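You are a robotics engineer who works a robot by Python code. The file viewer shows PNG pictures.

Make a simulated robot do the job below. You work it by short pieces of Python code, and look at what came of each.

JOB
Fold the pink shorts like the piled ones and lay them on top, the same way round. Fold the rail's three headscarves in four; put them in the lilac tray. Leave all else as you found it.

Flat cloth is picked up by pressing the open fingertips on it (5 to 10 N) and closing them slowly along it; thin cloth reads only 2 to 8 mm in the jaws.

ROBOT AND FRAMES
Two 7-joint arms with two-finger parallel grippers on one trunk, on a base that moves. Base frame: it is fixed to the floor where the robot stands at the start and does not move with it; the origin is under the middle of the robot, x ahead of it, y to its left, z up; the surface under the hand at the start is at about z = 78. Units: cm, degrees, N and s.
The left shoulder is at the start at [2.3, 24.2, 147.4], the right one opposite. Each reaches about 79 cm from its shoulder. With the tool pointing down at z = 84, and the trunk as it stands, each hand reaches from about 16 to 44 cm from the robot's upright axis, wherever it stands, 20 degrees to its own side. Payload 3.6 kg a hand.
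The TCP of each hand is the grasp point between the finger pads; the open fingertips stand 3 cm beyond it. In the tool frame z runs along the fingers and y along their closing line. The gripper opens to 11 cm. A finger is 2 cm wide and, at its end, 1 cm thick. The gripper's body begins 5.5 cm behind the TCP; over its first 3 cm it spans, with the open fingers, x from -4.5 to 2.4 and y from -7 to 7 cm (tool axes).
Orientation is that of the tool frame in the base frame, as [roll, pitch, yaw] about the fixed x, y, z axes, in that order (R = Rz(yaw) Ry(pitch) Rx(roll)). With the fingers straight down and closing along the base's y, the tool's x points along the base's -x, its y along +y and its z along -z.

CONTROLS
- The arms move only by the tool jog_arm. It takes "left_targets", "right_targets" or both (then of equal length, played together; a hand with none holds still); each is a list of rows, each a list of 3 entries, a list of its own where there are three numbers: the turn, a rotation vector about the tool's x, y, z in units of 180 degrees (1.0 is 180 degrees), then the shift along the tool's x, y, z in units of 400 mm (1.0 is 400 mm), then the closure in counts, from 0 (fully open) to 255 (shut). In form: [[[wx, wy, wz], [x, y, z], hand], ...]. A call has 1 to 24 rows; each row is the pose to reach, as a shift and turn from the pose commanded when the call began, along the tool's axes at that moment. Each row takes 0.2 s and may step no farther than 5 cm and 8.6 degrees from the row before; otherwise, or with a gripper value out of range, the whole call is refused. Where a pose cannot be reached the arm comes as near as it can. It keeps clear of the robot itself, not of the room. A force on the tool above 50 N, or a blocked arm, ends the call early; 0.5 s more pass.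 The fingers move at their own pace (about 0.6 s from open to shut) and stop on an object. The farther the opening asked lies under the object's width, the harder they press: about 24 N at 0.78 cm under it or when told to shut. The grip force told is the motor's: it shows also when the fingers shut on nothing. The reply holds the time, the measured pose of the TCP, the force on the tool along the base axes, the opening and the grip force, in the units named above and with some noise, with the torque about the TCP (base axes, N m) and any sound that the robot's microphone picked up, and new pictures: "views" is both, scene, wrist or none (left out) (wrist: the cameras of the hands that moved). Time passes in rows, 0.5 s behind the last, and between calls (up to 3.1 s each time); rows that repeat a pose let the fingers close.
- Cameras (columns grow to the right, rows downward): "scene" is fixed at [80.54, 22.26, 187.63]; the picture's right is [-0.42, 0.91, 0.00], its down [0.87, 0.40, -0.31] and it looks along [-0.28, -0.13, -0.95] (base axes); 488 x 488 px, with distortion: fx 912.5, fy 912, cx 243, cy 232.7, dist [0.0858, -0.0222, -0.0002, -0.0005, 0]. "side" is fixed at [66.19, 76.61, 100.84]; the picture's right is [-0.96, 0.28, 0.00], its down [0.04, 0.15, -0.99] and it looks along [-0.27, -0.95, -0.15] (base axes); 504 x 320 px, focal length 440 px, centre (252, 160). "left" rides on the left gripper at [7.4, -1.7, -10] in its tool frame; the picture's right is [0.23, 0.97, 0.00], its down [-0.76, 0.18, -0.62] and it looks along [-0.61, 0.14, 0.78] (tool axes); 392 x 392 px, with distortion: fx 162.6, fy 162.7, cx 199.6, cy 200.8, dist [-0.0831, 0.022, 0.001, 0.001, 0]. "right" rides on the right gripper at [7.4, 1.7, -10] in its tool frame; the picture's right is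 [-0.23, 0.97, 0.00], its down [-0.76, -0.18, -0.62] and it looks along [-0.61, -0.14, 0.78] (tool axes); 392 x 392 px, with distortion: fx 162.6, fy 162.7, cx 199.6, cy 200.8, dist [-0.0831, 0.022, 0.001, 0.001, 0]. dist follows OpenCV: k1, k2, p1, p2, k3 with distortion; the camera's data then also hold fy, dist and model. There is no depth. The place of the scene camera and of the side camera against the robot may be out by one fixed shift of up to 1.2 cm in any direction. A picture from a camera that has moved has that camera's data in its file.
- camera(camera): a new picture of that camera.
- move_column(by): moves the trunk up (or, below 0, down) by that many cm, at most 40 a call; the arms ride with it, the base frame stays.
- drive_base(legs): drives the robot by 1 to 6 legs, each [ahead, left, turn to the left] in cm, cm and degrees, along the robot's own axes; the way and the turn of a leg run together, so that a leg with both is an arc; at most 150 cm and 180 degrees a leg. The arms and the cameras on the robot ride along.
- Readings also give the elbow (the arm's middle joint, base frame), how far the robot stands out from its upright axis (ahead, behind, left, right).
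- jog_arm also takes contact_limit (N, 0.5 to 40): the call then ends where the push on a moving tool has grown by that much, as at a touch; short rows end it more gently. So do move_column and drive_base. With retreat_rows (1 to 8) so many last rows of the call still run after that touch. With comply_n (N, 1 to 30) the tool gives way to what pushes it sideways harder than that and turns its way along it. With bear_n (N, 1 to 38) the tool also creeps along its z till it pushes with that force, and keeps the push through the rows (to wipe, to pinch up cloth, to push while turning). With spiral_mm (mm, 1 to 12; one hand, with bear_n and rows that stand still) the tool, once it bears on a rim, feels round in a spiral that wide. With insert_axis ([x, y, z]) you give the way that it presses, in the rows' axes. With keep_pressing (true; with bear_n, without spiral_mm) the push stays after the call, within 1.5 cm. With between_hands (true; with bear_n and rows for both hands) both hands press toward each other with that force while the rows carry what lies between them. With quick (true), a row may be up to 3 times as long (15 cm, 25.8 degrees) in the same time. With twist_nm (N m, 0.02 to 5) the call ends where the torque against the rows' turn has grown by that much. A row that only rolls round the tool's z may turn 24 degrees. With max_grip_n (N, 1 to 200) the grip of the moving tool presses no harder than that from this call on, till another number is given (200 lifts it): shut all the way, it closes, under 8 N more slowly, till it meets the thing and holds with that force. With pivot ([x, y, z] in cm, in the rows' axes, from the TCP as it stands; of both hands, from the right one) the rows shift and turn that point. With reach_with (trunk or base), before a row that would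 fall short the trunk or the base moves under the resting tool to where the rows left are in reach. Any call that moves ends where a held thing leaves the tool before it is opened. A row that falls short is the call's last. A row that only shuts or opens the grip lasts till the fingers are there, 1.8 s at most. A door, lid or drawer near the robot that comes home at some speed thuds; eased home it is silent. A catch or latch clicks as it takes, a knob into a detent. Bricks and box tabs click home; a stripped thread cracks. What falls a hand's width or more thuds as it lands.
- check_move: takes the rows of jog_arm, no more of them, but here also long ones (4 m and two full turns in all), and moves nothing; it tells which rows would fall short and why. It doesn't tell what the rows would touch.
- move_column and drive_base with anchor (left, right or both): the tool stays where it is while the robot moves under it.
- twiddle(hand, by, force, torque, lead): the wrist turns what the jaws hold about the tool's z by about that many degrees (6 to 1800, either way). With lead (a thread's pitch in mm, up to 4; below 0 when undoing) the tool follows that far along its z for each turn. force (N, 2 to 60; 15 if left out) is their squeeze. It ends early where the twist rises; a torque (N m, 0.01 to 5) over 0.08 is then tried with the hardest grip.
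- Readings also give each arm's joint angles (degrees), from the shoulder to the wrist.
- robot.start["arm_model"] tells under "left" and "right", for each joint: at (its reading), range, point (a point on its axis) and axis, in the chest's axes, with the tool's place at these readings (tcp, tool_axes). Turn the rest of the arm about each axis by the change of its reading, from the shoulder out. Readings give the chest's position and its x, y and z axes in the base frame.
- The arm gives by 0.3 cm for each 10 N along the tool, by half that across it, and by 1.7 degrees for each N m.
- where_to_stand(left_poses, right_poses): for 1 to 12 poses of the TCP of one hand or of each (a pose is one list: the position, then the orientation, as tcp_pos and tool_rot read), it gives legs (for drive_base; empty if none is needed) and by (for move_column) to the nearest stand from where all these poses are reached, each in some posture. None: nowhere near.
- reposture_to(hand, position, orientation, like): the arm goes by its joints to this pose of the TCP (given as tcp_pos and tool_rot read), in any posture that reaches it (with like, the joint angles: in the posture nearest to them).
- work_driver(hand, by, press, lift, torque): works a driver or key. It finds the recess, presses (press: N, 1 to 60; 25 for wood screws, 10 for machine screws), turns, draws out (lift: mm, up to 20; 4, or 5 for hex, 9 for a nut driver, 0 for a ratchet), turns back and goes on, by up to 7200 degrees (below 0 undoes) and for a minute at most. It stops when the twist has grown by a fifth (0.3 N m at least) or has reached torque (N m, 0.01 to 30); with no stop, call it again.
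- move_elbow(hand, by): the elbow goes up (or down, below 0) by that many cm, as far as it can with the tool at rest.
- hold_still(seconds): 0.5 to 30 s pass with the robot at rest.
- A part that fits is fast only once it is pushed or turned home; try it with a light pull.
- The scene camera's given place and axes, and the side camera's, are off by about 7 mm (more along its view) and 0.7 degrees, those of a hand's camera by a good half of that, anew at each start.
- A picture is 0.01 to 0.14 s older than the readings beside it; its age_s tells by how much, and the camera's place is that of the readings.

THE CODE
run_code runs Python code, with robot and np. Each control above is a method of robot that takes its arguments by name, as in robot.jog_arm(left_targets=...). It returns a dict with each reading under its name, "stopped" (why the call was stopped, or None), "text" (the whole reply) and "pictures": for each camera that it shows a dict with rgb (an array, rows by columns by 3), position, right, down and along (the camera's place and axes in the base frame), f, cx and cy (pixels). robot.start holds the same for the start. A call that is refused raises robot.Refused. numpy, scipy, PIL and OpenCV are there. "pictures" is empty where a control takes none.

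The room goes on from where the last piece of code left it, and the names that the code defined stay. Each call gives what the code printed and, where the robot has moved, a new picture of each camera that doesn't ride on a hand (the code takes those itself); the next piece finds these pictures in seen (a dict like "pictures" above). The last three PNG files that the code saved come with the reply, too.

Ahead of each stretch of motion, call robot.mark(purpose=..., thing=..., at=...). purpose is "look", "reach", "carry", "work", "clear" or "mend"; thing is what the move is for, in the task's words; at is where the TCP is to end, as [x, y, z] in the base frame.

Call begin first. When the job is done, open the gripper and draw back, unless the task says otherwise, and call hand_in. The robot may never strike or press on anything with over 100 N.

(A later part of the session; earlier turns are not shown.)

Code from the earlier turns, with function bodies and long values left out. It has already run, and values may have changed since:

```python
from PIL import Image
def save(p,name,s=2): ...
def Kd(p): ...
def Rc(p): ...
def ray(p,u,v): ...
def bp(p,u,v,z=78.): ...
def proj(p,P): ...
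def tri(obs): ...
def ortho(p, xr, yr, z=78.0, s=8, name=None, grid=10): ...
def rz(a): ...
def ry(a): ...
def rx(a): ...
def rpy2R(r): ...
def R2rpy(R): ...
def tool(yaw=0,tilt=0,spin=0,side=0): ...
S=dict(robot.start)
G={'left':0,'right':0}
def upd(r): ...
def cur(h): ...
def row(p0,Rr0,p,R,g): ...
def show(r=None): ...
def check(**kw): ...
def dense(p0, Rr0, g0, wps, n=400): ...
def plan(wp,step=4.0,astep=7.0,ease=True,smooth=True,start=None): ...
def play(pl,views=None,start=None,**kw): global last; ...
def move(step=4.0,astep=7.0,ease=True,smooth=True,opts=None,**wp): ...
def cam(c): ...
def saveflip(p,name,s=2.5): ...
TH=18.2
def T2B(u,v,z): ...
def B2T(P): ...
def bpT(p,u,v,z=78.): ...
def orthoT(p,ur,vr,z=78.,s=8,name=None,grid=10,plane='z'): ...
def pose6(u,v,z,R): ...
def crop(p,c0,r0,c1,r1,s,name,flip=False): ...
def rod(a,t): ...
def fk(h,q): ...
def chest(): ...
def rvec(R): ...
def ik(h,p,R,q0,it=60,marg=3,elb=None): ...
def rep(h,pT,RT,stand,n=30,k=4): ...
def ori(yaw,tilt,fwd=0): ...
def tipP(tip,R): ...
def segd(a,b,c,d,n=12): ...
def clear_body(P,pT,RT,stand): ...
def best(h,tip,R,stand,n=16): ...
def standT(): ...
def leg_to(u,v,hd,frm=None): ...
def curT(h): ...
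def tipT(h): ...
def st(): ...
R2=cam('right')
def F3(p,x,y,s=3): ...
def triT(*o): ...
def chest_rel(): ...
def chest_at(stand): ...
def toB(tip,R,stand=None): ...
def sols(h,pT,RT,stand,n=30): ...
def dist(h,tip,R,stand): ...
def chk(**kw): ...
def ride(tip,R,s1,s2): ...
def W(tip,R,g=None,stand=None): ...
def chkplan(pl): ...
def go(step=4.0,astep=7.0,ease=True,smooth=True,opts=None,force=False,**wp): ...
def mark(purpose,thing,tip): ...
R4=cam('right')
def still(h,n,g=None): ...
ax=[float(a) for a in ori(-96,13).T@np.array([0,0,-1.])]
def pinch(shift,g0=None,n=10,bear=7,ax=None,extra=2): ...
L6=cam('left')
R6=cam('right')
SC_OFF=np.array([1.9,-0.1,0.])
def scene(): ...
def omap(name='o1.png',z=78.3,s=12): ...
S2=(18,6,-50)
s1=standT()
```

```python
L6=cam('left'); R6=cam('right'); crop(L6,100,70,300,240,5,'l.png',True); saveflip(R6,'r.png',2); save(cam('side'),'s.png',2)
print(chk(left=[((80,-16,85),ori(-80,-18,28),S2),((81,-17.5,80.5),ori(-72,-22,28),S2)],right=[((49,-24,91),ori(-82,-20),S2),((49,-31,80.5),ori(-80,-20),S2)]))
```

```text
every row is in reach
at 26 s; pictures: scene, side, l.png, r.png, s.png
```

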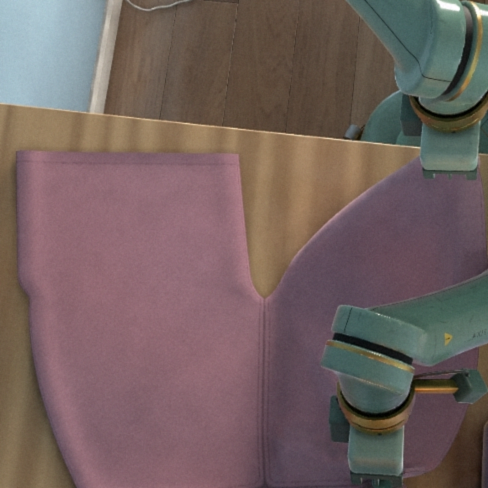

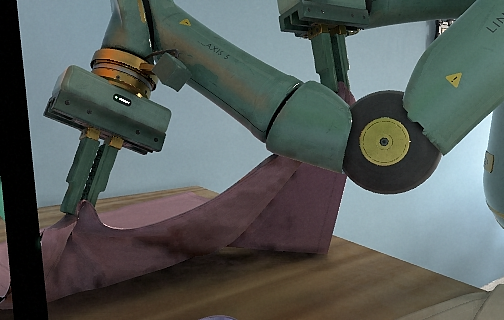

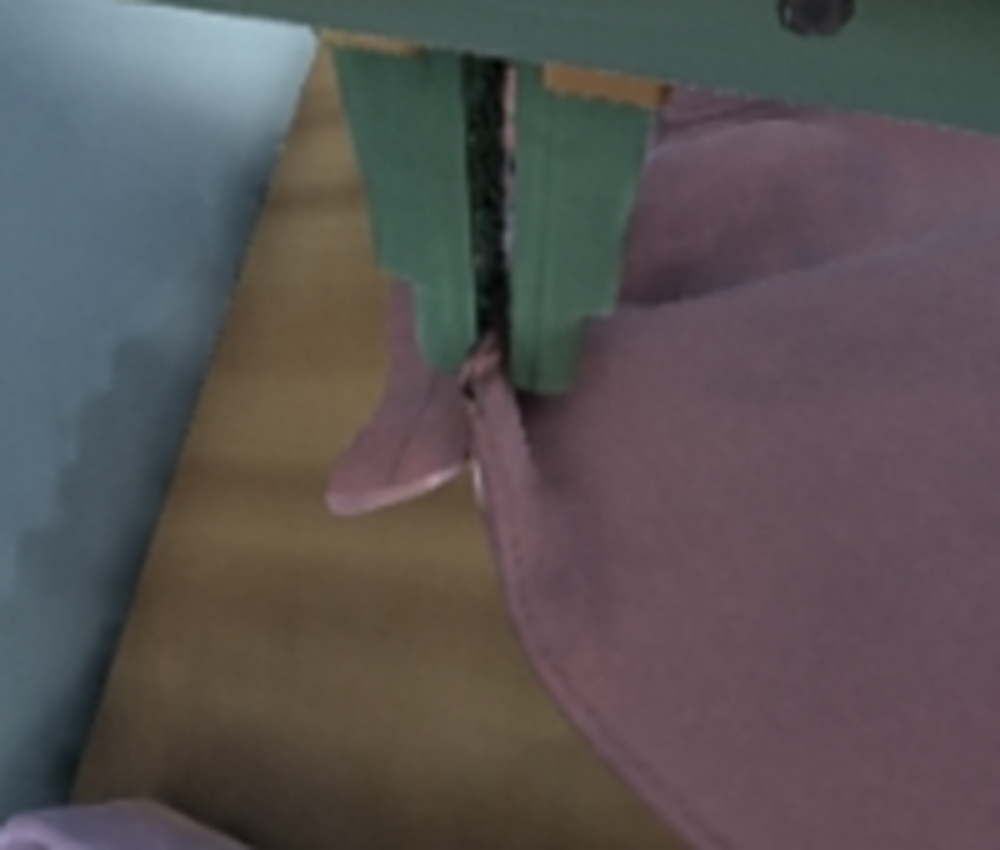

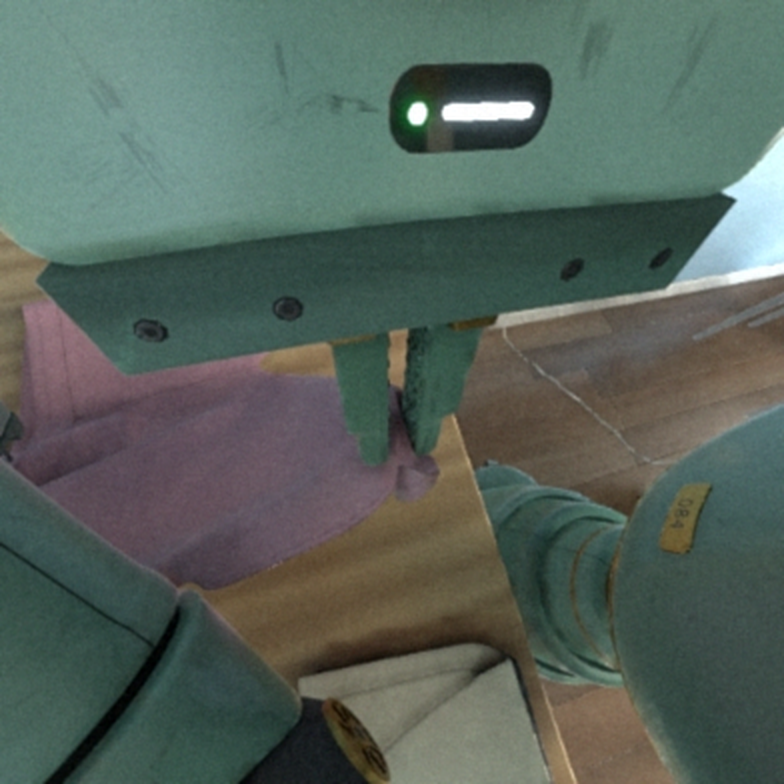

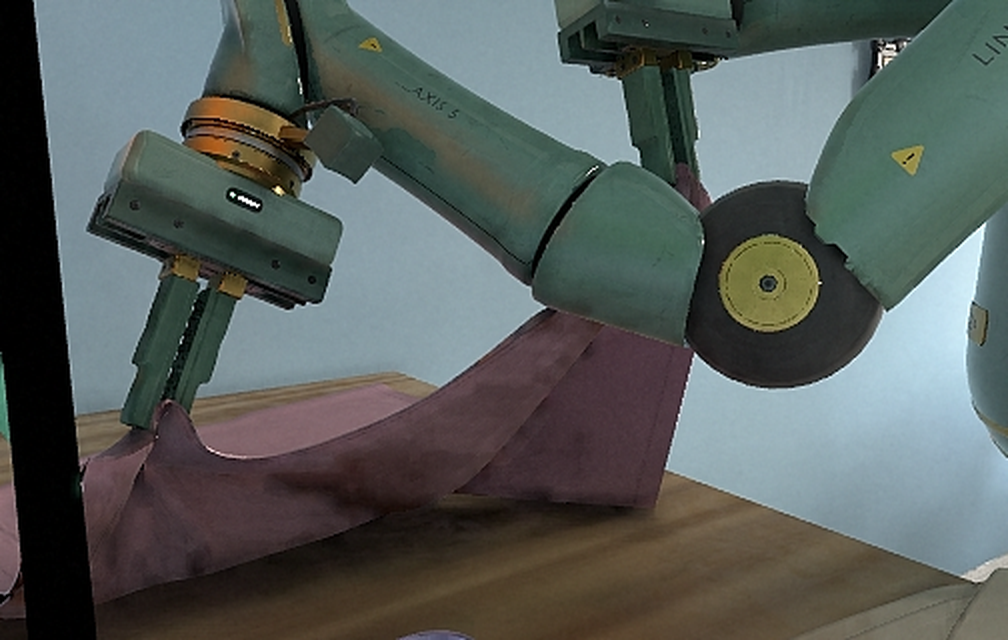

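```python
go(step=2,left=[W((80,9,89),ori(-92,-12,25))],right=[W((46.6,11,101),ori(-91,-16))]); st()
save(cam('side'),'s.png',2)
r=upd(robot.drive_base(legs=[leg_to(*S2)])); st()
sc1=omap()
R6=cam('right'); saveflip(R6,'r.png',2)
```

```text
t 27.0 stopped None stand [ 18.1  33.9 -53.3] zc 120.39 out [62.0, 29.0, 36.0, 30.0]
  left tip [80.  9. 89.] z [ 0.42  0.21 -0.88] y [ 0.9  -0.04  0.42] F [-0.6, -0.1, -0.4] open 0.4 gf 24.2 elb [57. 27. 98.] q [46, 7, -8, 80, 41, -148, 18]
  right tip [ 46.6  11.1 101.1] z [ 0.01  0.28 -0.96] y [ 1.   -0.02  0.  ] F [0.2, 0.2, -0.7] open 0.97 gf 23.3 elb [ 22. -10. 117.] q [90, 2, -78, 95, -121, 112, -86]
t 31.0 stopped None stand [ 17.8   5.9 -49.9] zc 120.39 out [62.0, 30.0, 36.0, 30.0]
  left tip [ 81.1 -15.3  88.9] z [ 0.41  0.23 -0.88] y [0.91 0.02 0.42] F [-0.6, -0.1, -0.5] open 0.4 gf 24.1 elb [57.  2. 98.] q [46, 7, -8, 80, 41, -148, 18]
  right tip [ 47.6 -15.1 101. ] z [-0.01  0.28 -0.96] y [ 1.    0.04 -0.  ] F [0.2, 0.4, -0.9] open 0.97 gf 22.6 elb [ 25. -37. 117.] q [90, 2, -78, 95, -121, 112, -86]
at 32 s; pictures: scene, side, s.png, o1.png, r.png
```

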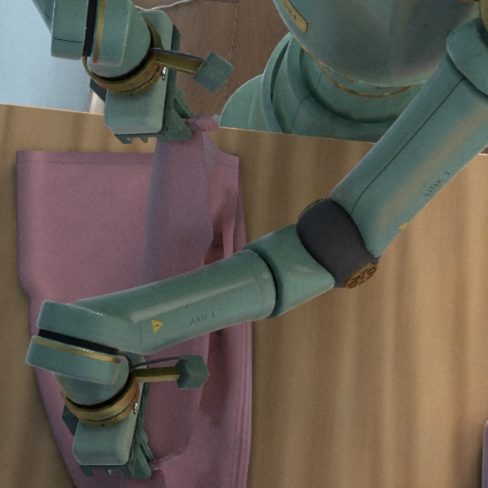

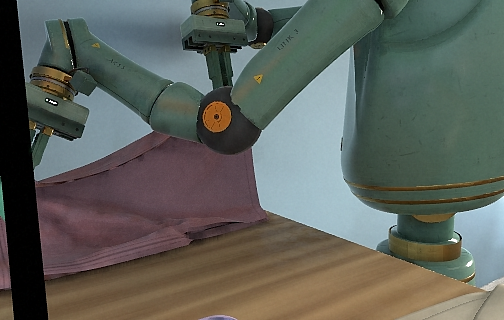

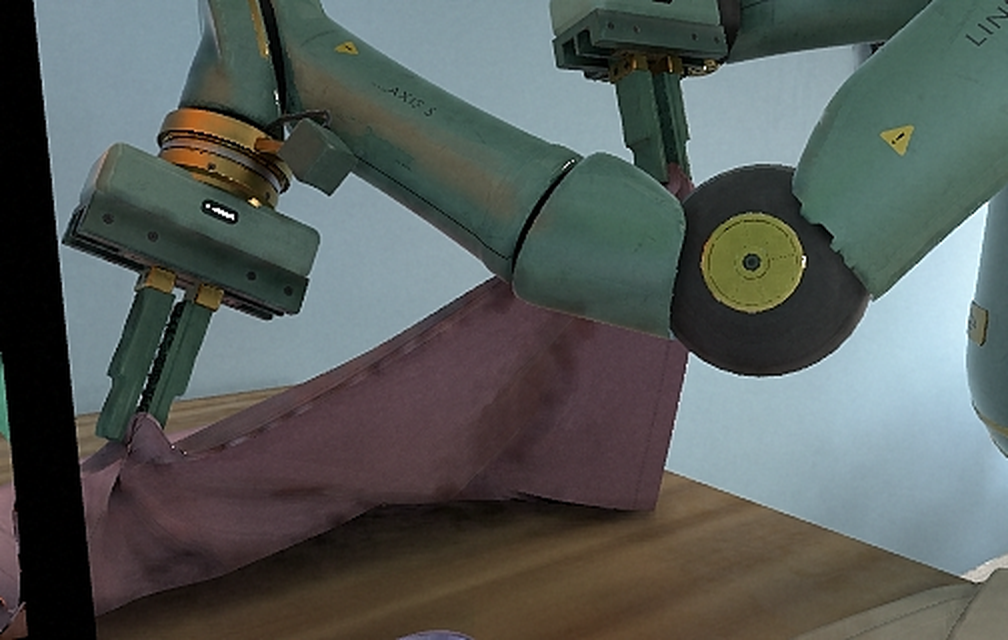

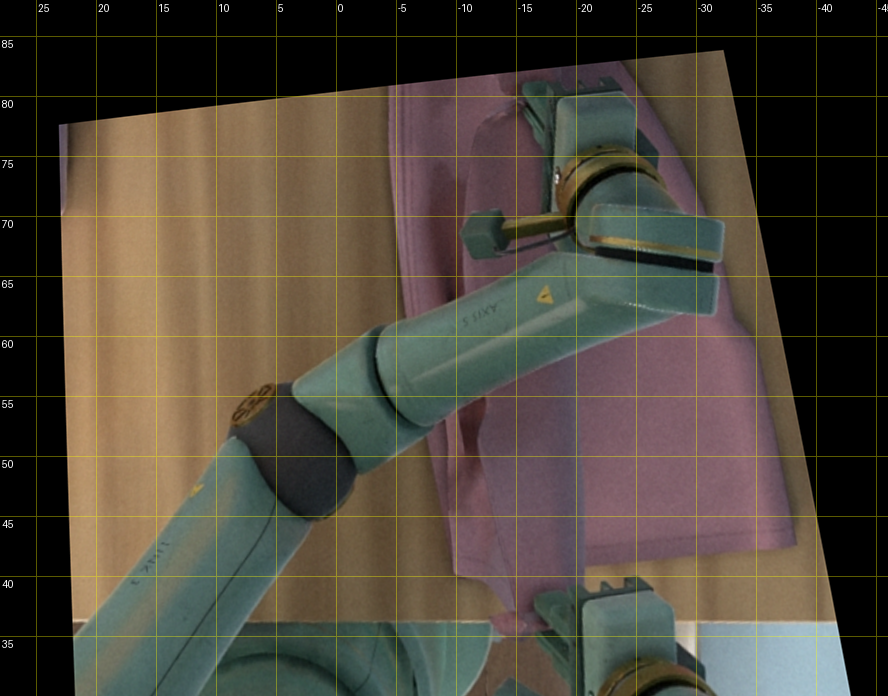

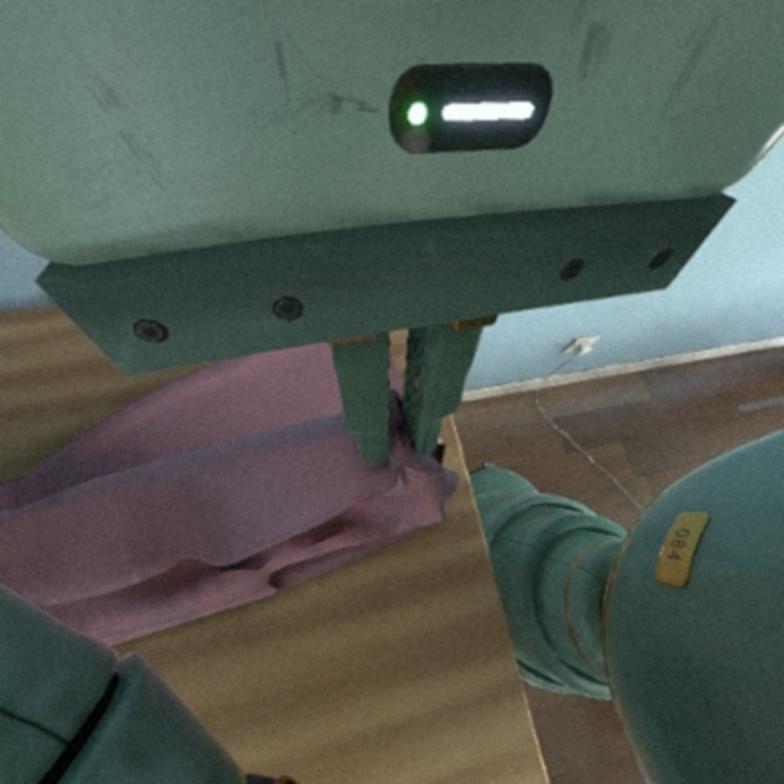

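```python
mark('work','pink shorts',(48.5,-32,83.5))
r=upd(robot.move_elbow(hand='right',by=13)); st()
for tl,fw in((-35,25),(-30,28),(-25,28)):
    print(tl,fw,chk(left=[((81,-17,85),ori(-80,-20,27)),((81,-18,80.5),ori(-74,tl,fw))],right=[((47.2,-24.5,91),ori(-84,-20)),((48.3,-31.5,80.5),ori(-78,-22))]))
go(step=2.5,left=[W((81,-17,85),ori(-80,-20,27))],right=[W((47.2,-25,90.5),ori(-84,-20))]); st()
sc1=omap()
R6=cam('right'); saveflip(R6,'r.png',2); save(cam('side'),'s.png',2)
```

```text
t 33.2 stopped None stand [ 17.8   5.9 -49.9] zc 120.41 out [62.0, 30.0, 36.0, 30.0]
  left tip [ 81.1 -15.2  88.9] z [ 0.41  0.23 -0.88] y [0.91 0.01 0.42] F [-0.6, -0.2, -0.3] open 0.4 gf 24.2 elb [57.  2. 98.] q [46, 7, -8, 80, 41, -148, 18]
  right tip [ 47.6 -15.1 101. ] z [-0.01  0.28 -0.96] y [ 1.    0.04 -0.  ] F [0.3, 0.2, -0.8] open 0.97 gf 23.1 elb [ 24. -36. 129.] q [116, 1, -106, 95, -80, 77, -80]
-35 25 left hand would fall short: row 2 (row 2: the arm is stretched; short by 1.5 cm and 5.0 degrees; the last pose is in reach with the trunk moved by -15.0 cm; with reach_with the robot looks for a place from which the rows are in reach)
-30 28 every row is in reach
-25 28 every row is in reach
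t 35.7 stopped None stand [ 17.8   5.9 -49.9] zc 120.42 out [65.0, 30.0, 35.0, 33.0]
  left tip [ 81. -17.  85.] z [ 0.37  0.33 -0.87] y [0.88 0.17 0.44] F [-0.6, 0.0, 0.0] open 0.4 gf 24.4 elb [ 57.  -0. 100.] q [51, 5, -12, 62, 34, -138, 27]
  right tip [ 47.2 -24.9  90.6] z [-0.04  0.34 -0.94] y [0.99 0.1  0.  ] F [0.0, 0.2, -0.4] open 0.97 gf 22.7 elb [ 22. -40. 122.] q [103, 8, -114, 83, -82, 75, -104]
at 36 s; pictures: scene, side, o1.png, r.png, s.png
```

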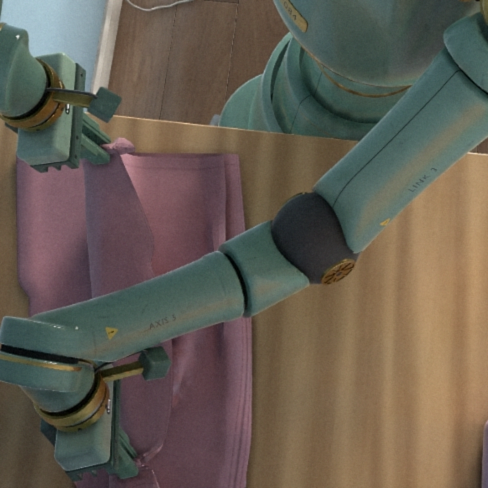

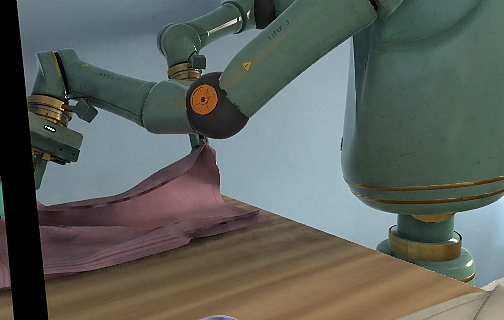

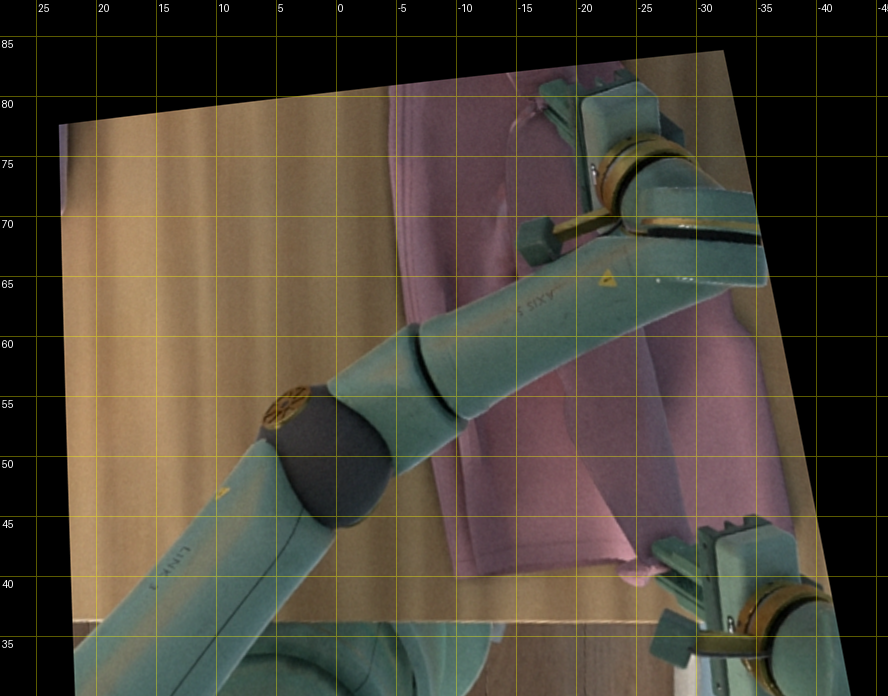

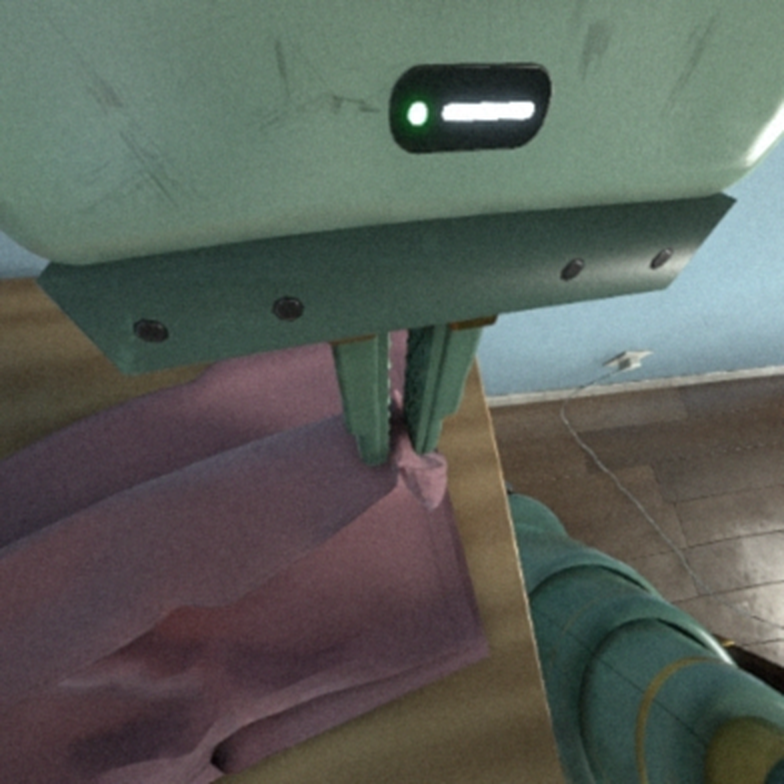

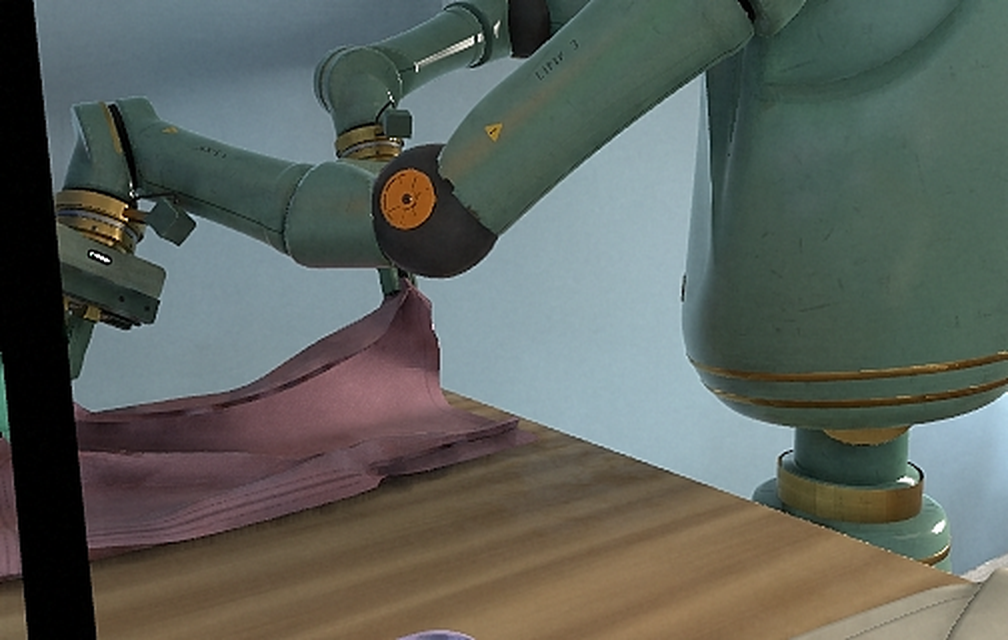

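```python
print('socket',triT(F3(R4,716,508,2.5),F3(R6,628,360,2),F3(R2,905,740,2.5)))
print('skirting foot',[bpT(*F3(R6,x,y,2),0) for x,y in((520,405),(650,392),(775,377))])
go(step=2,left=[W((81,-18.8,81.5),ori(-76,-28,28))],right=[W((47.6,-29.5,85),ori(-81,-19))]); st()
go(left=[W((81,-19.3,81.5),ori(-76,-28,28),150)]); st()
sc1=omap()
L6=cam('left'); saveflip(L6,'l.png',2); save(cam('side'),'s.png',2)
```

```text
socket (array([-23.2, -45.9,  36.3]), array([0.41, 0.2 , 0.46]))
skirting foot [array([-10.7, -44.7,   0. ]), array([-65.7, -44.4,  -0. ]), array([-128.6,  -45.2,    0. ])]
t 37.4 stopped None stand [ 17.8   5.9 -49.9] zc 120.42 out [69.0, 30.0, 34.0, 33.0]
  left tip [ 81.  -18.8  81.5] z [ 0.32  0.46 -0.83] y [0.85 0.25 0.46] F [-0.5, -0.4, 0.2] open 0.4 gf 24.5 elb [ 58.  -5. 106.] q [67, 1, -21, 24, 27, -118, 29]
  right tip [ 47.6 -29.5  85. ] z [-0.05  0.32 -0.95] y [0.99 0.16 0.  ] F [-0.1, 0.2, -0.5] open 0.97 gf 23.1 elb [ 22. -39. 118.] q [96, 7, -117, 71, -83, 76, -117]
t 38.4 stopped None stand [ 17.8   5.9 -49.9] zc 120.42 out [70.0, 30.0, 35.0, 33.0]
  left tip [ 81.  -19.3  81.5] z [ 0.31  0.46 -0.83] y [0.86 0.24 0.45] F [-0.1, 0.1, 0.2] open 4.58 gf 0.1 elb [ 58.  -7. 108.] q [70, 0, -22, 17, 26, -113, 27]
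  right tip [ 47.6 -29.5  85. ] z [-0.05  0.32 -0.95] y [0.99 0.16 0.  ] F [-0.3, 0.2, -0.4] open 0.97 gf 22.2 elb [ 22. -39. 118.] q [96, 7, -117, 71, -82, 76, -117]
at 38 s; pictures: scene, side, o1.png, l.png, s.png
```

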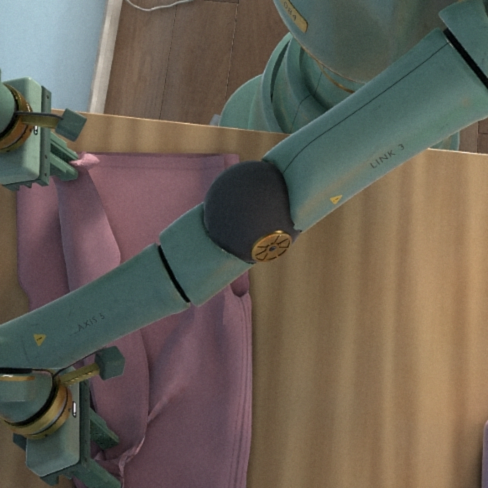

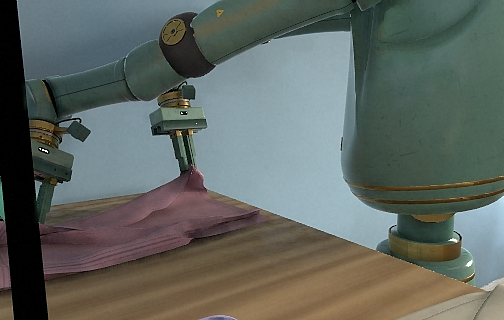

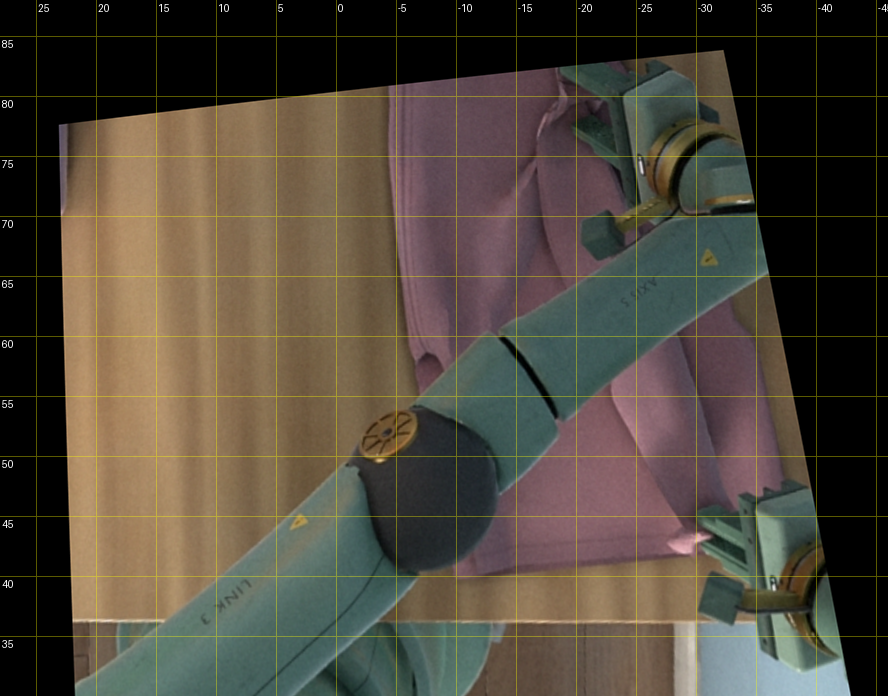

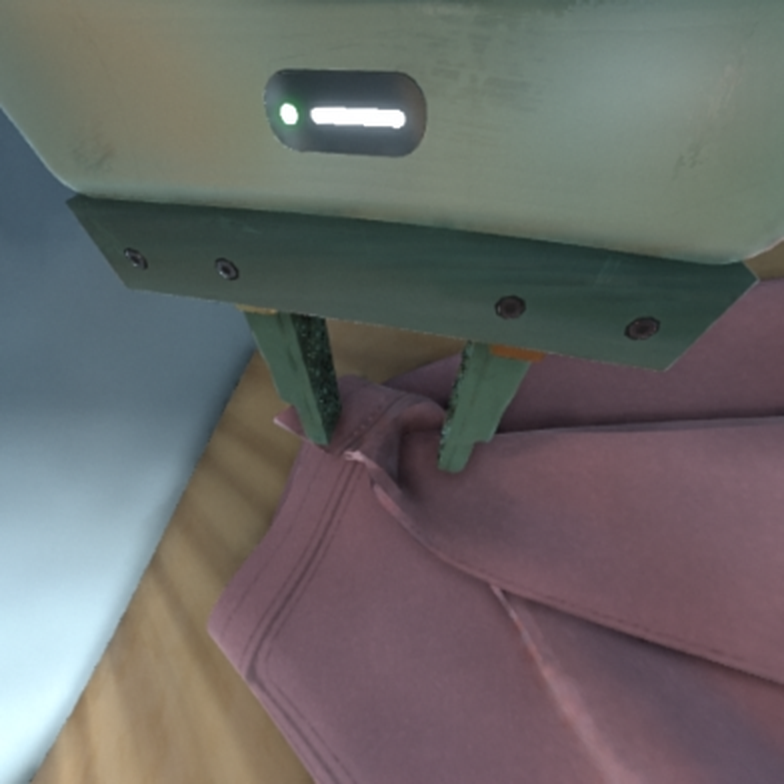

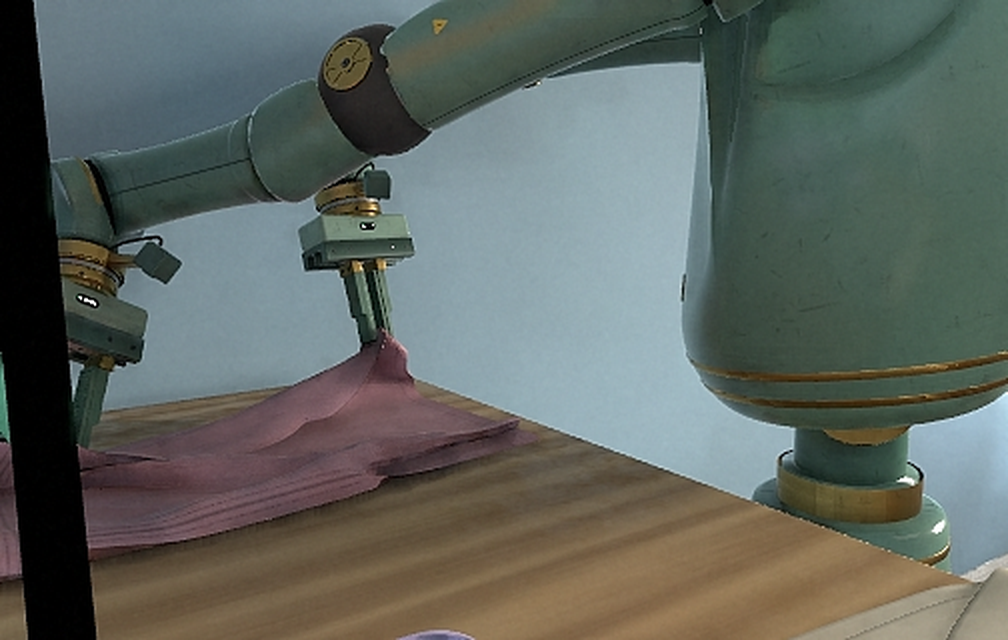

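```python
mark('clear','pink shorts',(74,-14,92))
go(step=2.5,left=[W((80,-19,86),ori(-76,-22,28)),W((74,-14,89),ori(-76,-8,20))],right=[W((47.9,-31,83.5),ori(-81,-17)),W((48,-32.5,82.5),ori(-81,-15))]); st()
save(cam('scene'),'s0.png',1.6)
go(right=[W((48,-32.5,82.5),ori(-81,-15),135)]); st()
sc1=omap()
L6=cam('left'); saveflip(L6,'l.png',2); R6=cam('right'); saveflip(R6,'r.png',2)
```

```text
t 40.2 stopped None stand [ 17.8   5.9 -49.9] zc 120.39 out [59.0, 30.0, 34.0, 32.0]
  left tip [ 74. -14.  89.] z [ 0.31  0.13 -0.94] y [0.91 0.24 0.33] F [0.0, 0.0, -0.1] open 4.58 gf 0.0 elb [49. -0. 95.] q [38, -9, 7, 98, 34, -157, 23]
  right tip [ 48.  -32.5  82.5] z [-0.05  0.26 -0.97] y [ 0.99  0.16 -0.01] F [0.3, 0.7, -0.6] open 0.97 gf 22.3 elb [ 23. -39. 117.] q [94, 5, -119, 65, -84, 75, -120]
t 41.2 stopped None stand [ 17.8   5.9 -49.9] zc 120.39 out [59.0, 30.0, 34.0, 32.0]
  left tip [ 74. -14.  89.] z [ 0.31  0.14 -0.94] y [0.91 0.24 0.33] F [0.0, -0.1, 0.1] open 4.58 gf 0.2 elb [49. -0. 95.] q [38, -9, 7, 97, 34, -157, 23]
  right tip [ 48.  -32.5  82.5] z [-0.04  0.26 -0.97] y [ 0.99  0.16 -0.  ] F [0.2, 0.5, -0.4] open 5.19 gf 0.0 elb [ 23. -39. 117.] q [94, 5, -119, 65, -84, 75, -120]
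at 41 s; pictures: scene, side, o1.png, l.png, r.png
```

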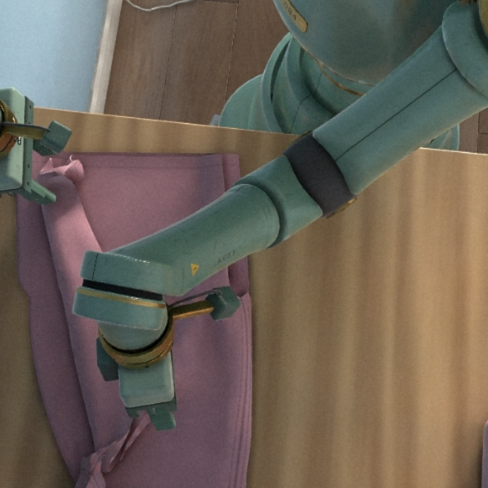

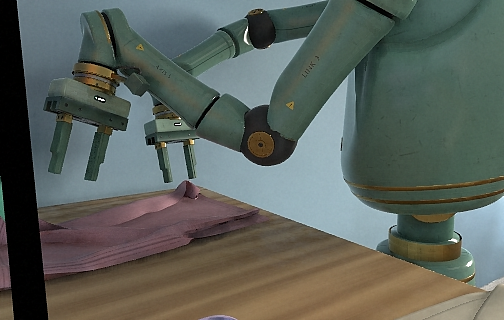

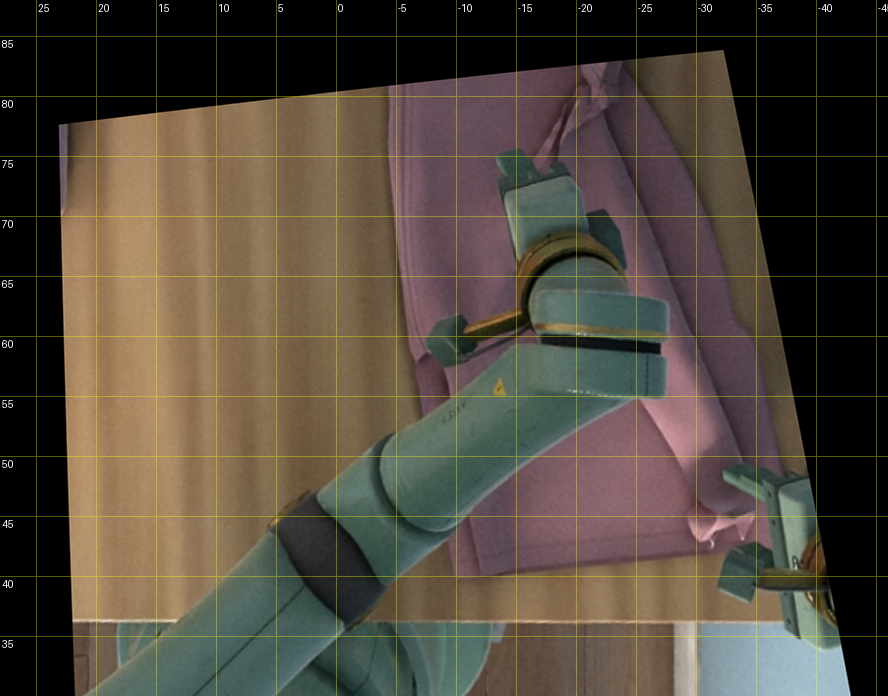

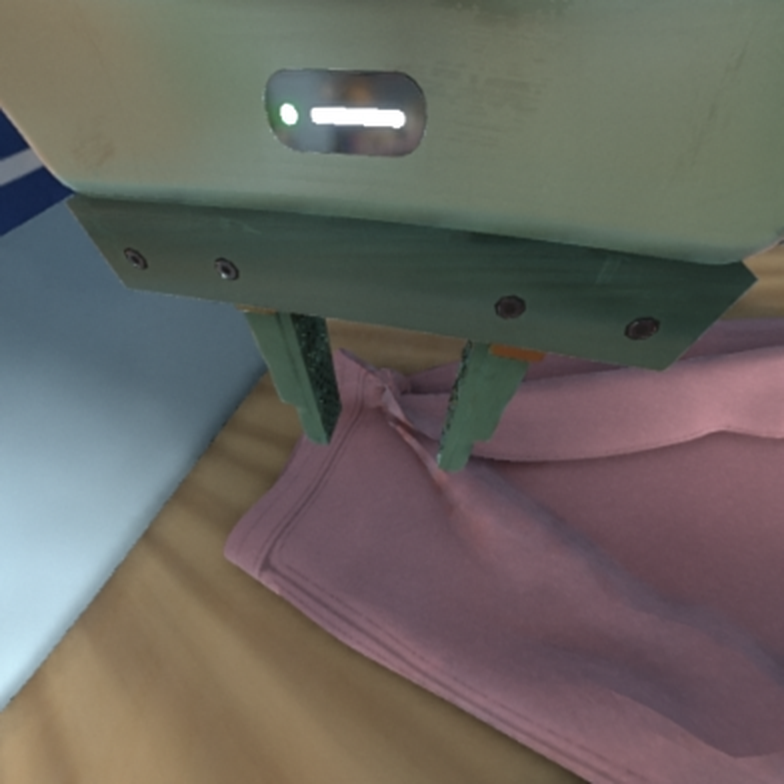

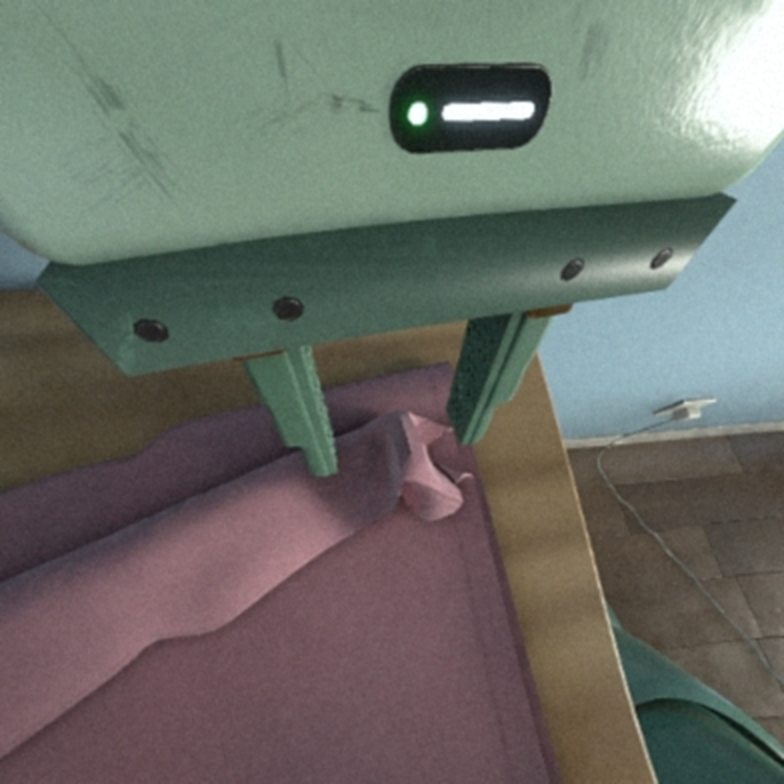

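```python
a=orthoT(L6,(35,95),(-45,0),z=79.3,s=13,grid=5); b=orthoT(R6,(35,95),(-45,0),z=79.3,s=13,grid=5)
def side_by(ims,name):
    W_=sum(i.width for i in ims); H=max(i.height for i in ims); o=Image.new('RGB',(W_,H)); x=0
    for i in ims: o.paste(i,(x,0)); x+=i.width
    o.save(name)
side_by([a,b],'o1.png')
print('flap step',triT(F3(L6,722,431,2),F3(R6,157,638,2)))
Rl,Rr_=ori(-68,6),ori(-72,4)
print(chk(left=[((67,-14.5,84),Rl),((67,-14.5,78.9),Rl),((72,-29,78.9),Rl),((72,-29,84),Rl)],right=[((48,-24,84),Rr_),((48,-24,78.9),Rr_),((50.5,-38,78.9),Rr_),((50.5,-38,84),Rr_)]))
```

```text
flap step (array([ 58.6, -24.1,  79.3]), array([0.05, 0.05]))
left hand would fall short: row 1 (row 1: the arm would meet the robot's body; short by 1.8 cm and 5.0 degrees; another posture of the arm reaches the last pose; with reach_with the robot looks for a place from which the rows are in reach)
at 41 s; pictures: scene, side, o1.png
```

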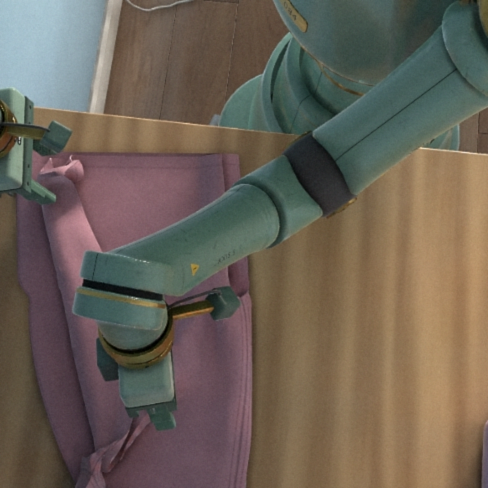

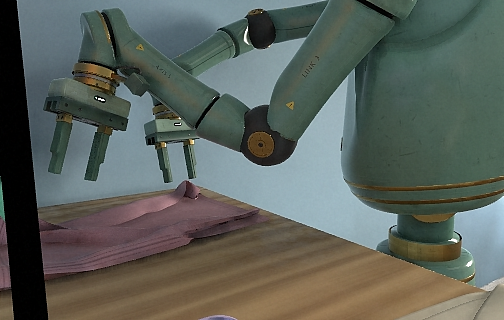

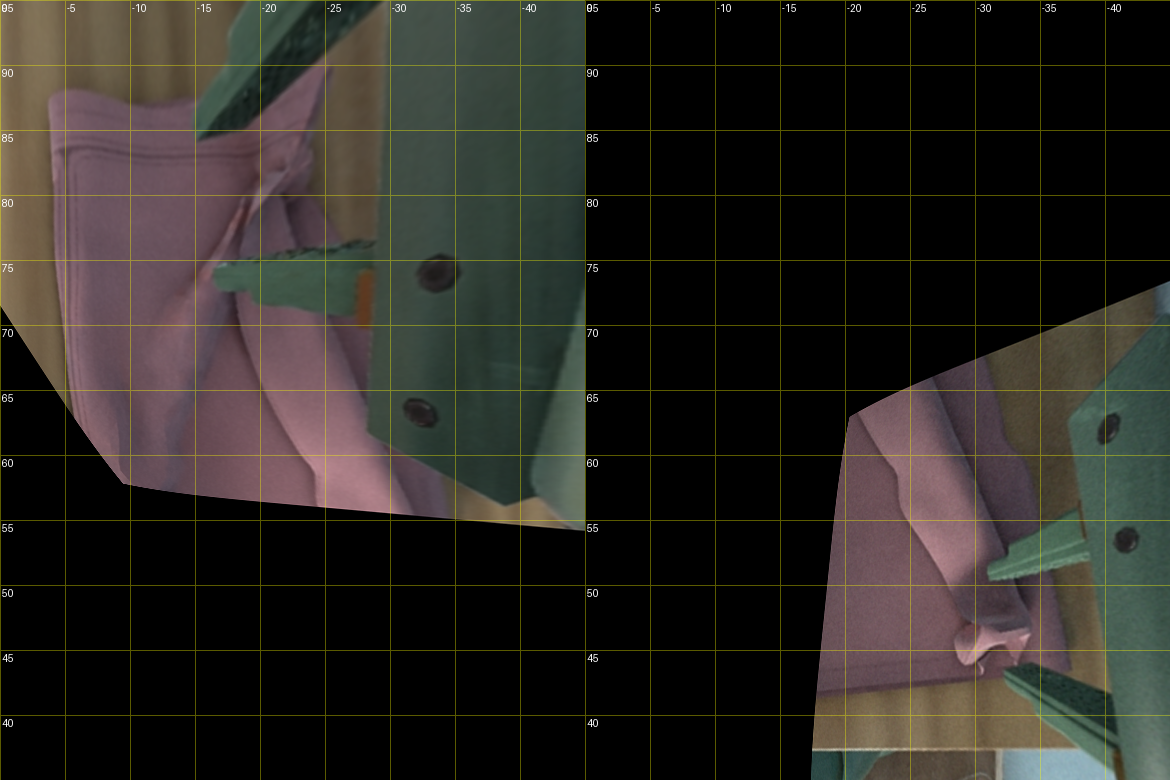

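```python
mark('mend','pink shorts',(71,-31,82))
r=upd(robot.move_elbow(hand='left',by=17)); st()
go(step=3,left=[W((66.5,-15,84),Rl,50),W((66,-15.3,79.1),Rl)],right=[W((48.5,-25,84),Rr_,90),W((48.5,-24.3,79.1),Rr_)]); st()
L6=cam('left'); saveflip(L6,'l.png',2); R6=cam('right'); saveflip(R6,'r.png',2)
print(chk(left=[((68.5,-22,78.9),Rl),((71.5,-30,78.9),Rl),((71,-30,84),Rl)],right=[((49.5,-31,78.9),Rr_),((50.5,-38,78.9),Rr_),((50.5,-37,84),Rr_)]))
```

```text
t 41.9 stopped None stand [ 17.8   5.9 -49.9] zc 120.39 out [59.0, 30.0, 34.0, 32.0]
  left tip [ 74. -14.  89.] z [ 0.31  0.14 -0.94] y [0.91 0.24 0.33] F [-0.2, 0.0, 0.1] open 4.58 gf 0.2 elb [47. -2. 96.] q [39, -14, 12, 97, 22, -149, 12]
  right tip [ 48.  -32.5  82.5] z [-0.04  0.26 -0.97] y [ 0.99  0.16 -0.  ] F [0.0, 0.8, -0.1] open 5.19 gf 0.1 elb [ 23. -39. 117.] q [94, 5, -119, 65, -84, 75, -120]
NOT RUN: left hand would fall short: row 3, 4, 5 (row 3: the arm would meet the robot's body; short by 1.1 cm and 3.0 degrees; another posture of the arm reaches the last pose; with reach_with the robot looks for a place from which the rows are in reach)
Traceback (most recent call last):
  File "code30", line 4, in <module>
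    go(step=3,left=[W((66.5,-15,84),Rl,50),W((66,-15.3,79.1),Rl)],right=[W((48.5,-25,84),Rr_,90),W((48.5,-24.3,79.1),Rr_)]); st()
    ~~^^^^^^^^^^^^^^^^^^^^^^^^^^^^^^^^^^^^^^^^^^^^^^^^^^^^^^^^^^^^^^^^^^^^^^^^^^^^^^^^^^^^^^^^^^^^^^^^^^^^^^^^^^^^^^^^^^^^^
  File "code16", line 10, in go
    print('NOT RUN:',t); raise RuntimeError('out of reach')
                         ^^^^^^^^^^^^^^^^^^^^^^^^^^^^^^^^^^
RuntimeError: out of reach
at 42 s; pictures: scene, side
```

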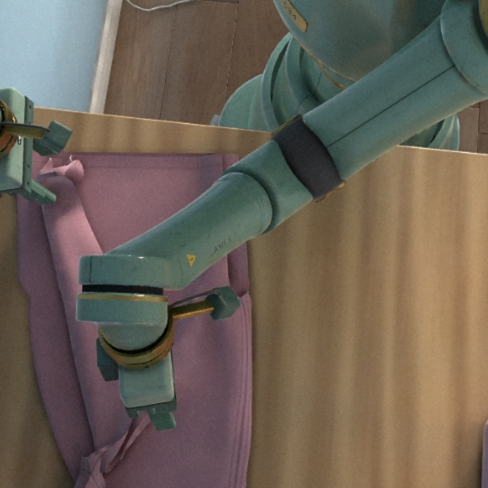

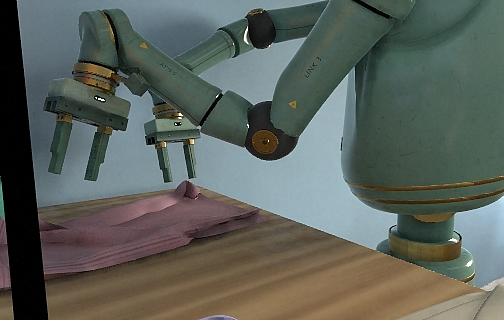

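```python
def chestT():
    c,C=chest(); return B2T(c),rz(-TH)@C
def fkT(h,q):
    c,C=chestT(); p,R,pts,_=fk(h,q); return c+C@p,C@R,c+pts@C.T
def family(h,tip,R,n=60,stand=None):
    o=sols(h,tipP(tip,R),R,standT() if stand is None else stand,n); o.sort(key=lambda x:x[1][3][2]); return o
def trace(h,q1,n=7):
    q0=np.array(S[h+'_joint angles'])
    for t in np.linspace(0,1,n):
        p,R,P=fkT(h,q0+t*(np.array(q1)-q0)); print('  ',round(t,2),'tip',(p+3*R[:,2]).round(0),'z',R[:,2].round(2),'elb',P[3].round(0),'wr',P[5].round(0))
o=family('left',(66.5,-15,87),Rl,120)
for q,P in o: print(q.round(0),P[3].round(0))
```

```text
[  34.   22.  -18.  108.  104. -161.   81.] [59. 12. 95.]
[  34.   22.  -18.  108.  104. -161.   81.] [59. 12. 95.]
[  34.   22.  -18.  108.  104. -161.   81.] [59. 12. 95.]
[  35.   25.  -21.  108.  102. -156.   79.] [60. 12. 96.]
[  38.   31.  -28.  108.  100. -144.   75.] [62. 14. 98.]
[  38.   32.  -29.  108.  100. -143.   75.] [63. 14. 98.]
[  41.   35.  -33.  108.   99. -137.   74.] [64. 14. 99.]
[  41.   35.  -34.  108.   99. -137.   74.] [64. 14. 99.]
[  45.   40.  -40.  108.   99. -129.   73.] [ 66.  15. 101.]
[  45.   40.  -41.  108.   99. -128.   72.] [ 66.  15. 102.]
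[  48.   42.  -44.  108.   99. -125.   72.] [ 66.  15. 103.]
[  50.   43.  -48.  108.   99. -122.   71.] [ 67.  16. 104.]
[  52.   44.  -50.  108.   99. -120.   71.] [ 67.  16. 104.]
[  52.   45.  -51.  108.   99. -119.   71.] [ 68.  16. 104.]
[  52.   45.  -52.  108.   99. -118.   71.] [ 68.  16. 105.]
[  55.   46.  -55.  108.   99. -116.   70.] [ 68.  16. 105.]
[  58.   48.  -60.  108.   99. -112.   70.] [ 69.  16. 107.]
[  61.   48.  -63.  108.   99. -109.   69.] [ 69.  16. 108.]
[ 72.  51. -78. 108.  99. -98.  68.] [ 71.  16. 111.]
[  78.   52.  -86.  108. -137.   94. -169.] [ 71.  15. 113.]
[  78.   52.  -86.  108. -137.   94. -169.] [ 71.  15. 113.]
[  78.   52.  -86.  108. -137.   94. -169.] [ 71.  15. 113.]
[  78.   52.  -86.  108. -137.   94. -169.] [ 71.  15. 113.]
[ 81.  52. -89. 108.  99. -91.  67.] [ 71.  15. 114.]
[  83.   52.  -92.  108. -133.   89. -166.] [ 71.  15. 115.]
[  84.   52.  -94.  108. -132.   89. -166.] [ 71.  15. 115.]
[  89.   51. -100.  108. -129.   85. -163.] [ 72.  14. 116.]
[  89.   51. -100.  108.  100.  -85.   66.] [ 72.  14. 116.]
[  91.   51. -103.  108. -127.   83. -162.] [ 72.  14. 117.]
[  94.   51. -107.  108. -125.   80. -161.] [ 72.  14. 118.]
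[  95.   50. -107.  108. -125.   80. -161.] [ 72.  14. 118.]
[  97.   50. -110.  108.  101.  -78.   65.] [ 72.  14. 119.]
[ 110.   45. -128.  108.  103.  -65.   62.] [ 71.  11. 123.]
[ 112.   44. -131.  108.  103.  -62.   61.] [ 71.  11. 124.]
[-63. 140.  41. 108. 105. -55.  60.] [ 70.  10. 126.]
[ -63.  140.   41.  108. -105.   55. -150.] [ 70.  10. 126.]
[ -63.  140.   41.  108. -105.   55. -150.] [ 70.  10. 126.]
[-63. 140.  41. 108. 105. -55.  60.] [ 70.  10. 126.]
[-63. 140.  41. 108. 105. -55.  60.] [ 70.  10. 126.]
[-63. 140.  41. 108. 105. -55.  59.] [ 70.   9. 127.]
[-62. 141.  40. 108. 105. -54.  59.] [ 70.   9. 127.]
[-61. 142.  38. 108. 105. -52.  59.] [ 70.   9. 127.]
[-60. 143.  37. 108. 106. -51.  58.] [ 70.   9. 128.]
[ 120.   37. -144.  108.  106.  -50.   58.] [ 70.   8. 128.]
[-59. 144.  35. 108. 106. -49.  57.] [ 70.   8. 128.]
[-59. 144.  35. 108. 106. -49.  57.] [ 70.   8. 128.]
[ -59.  144.   35.  108.  -99.   49. -148.] [ 70.   8. 128.]
[-59. 144.  35. 108. 106. -49.  57.] [ 70.   8. 128.]
[-59. 144.  35. 108. 106. -49.  57.] [ 70.   8. 128.]
[-59. 144.  35. 108. 106. -49.  57.] [ 70.   8. 128.]
[-59. 144.  35. 108. 106. -49.  57.] [ 70.   8. 128.]
[-59. 144.  35. 108. 107. -49.  57.] [ 70.   8. 128.]
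[-59. 144.  35. 108. 106. -49.  57.] [ 70.   8. 128.]
at 42 s; pictures: none, as the robot has not moved
```

```python
qL=[61,48,-63,108,99,-109,69]
trace('left',qL,9)
```

```text
0.0 tip [ 74. -14.  89.] z [ 0.31  0.14 -0.94] elb [47. -2. 96.] wr [ 67. -17. 110.]
   0.12 tip [ 76. -19.  94.] z [ 0.44 -0.05 -0.9 ] elb [51. -1. 96.] wr [ 67. -18. 113.]
   0.25 tip [ 77. -23.  97.] z [ 0.5  -0.2  -0.84] elb [54.  1. 97.] wr [ 66. -18. 116.]
   0.38 tip [ 75. -26.  99.] z [ 0.49 -0.32 -0.81] elb [58.  2. 98.] wr [ 64. -19. 117.]
   0.5 tip [ 73. -27.  99.] z [ 0.44 -0.39 -0.81] elb [ 61.   5. 100.] wr [ 63. -19. 117.]
   0.62 tip [ 71. -27.  97.] z [ 0.36 -0.4  -0.84] elb [ 64.   7. 101.] wr [ 63. -18. 116.]
   0.75 tip [ 69. -25.  94.] z [ 0.27 -0.35 -0.9 ] elb [ 66.   9. 103.] wr [ 63. -17. 114.]
   0.88 tip [ 67. -21.  91.] z [ 0.16 -0.24 -0.96] elb [ 68.  12. 105.] wr [ 64. -16. 112.]
   1.0 tip [ 66. -16.  87.] z [ 0.03 -0.11 -0.99] elb [ 69.  16. 108.] wr [ 65. -13. 109.]
at 42 s; pictures: none, as the robot has not moved
```

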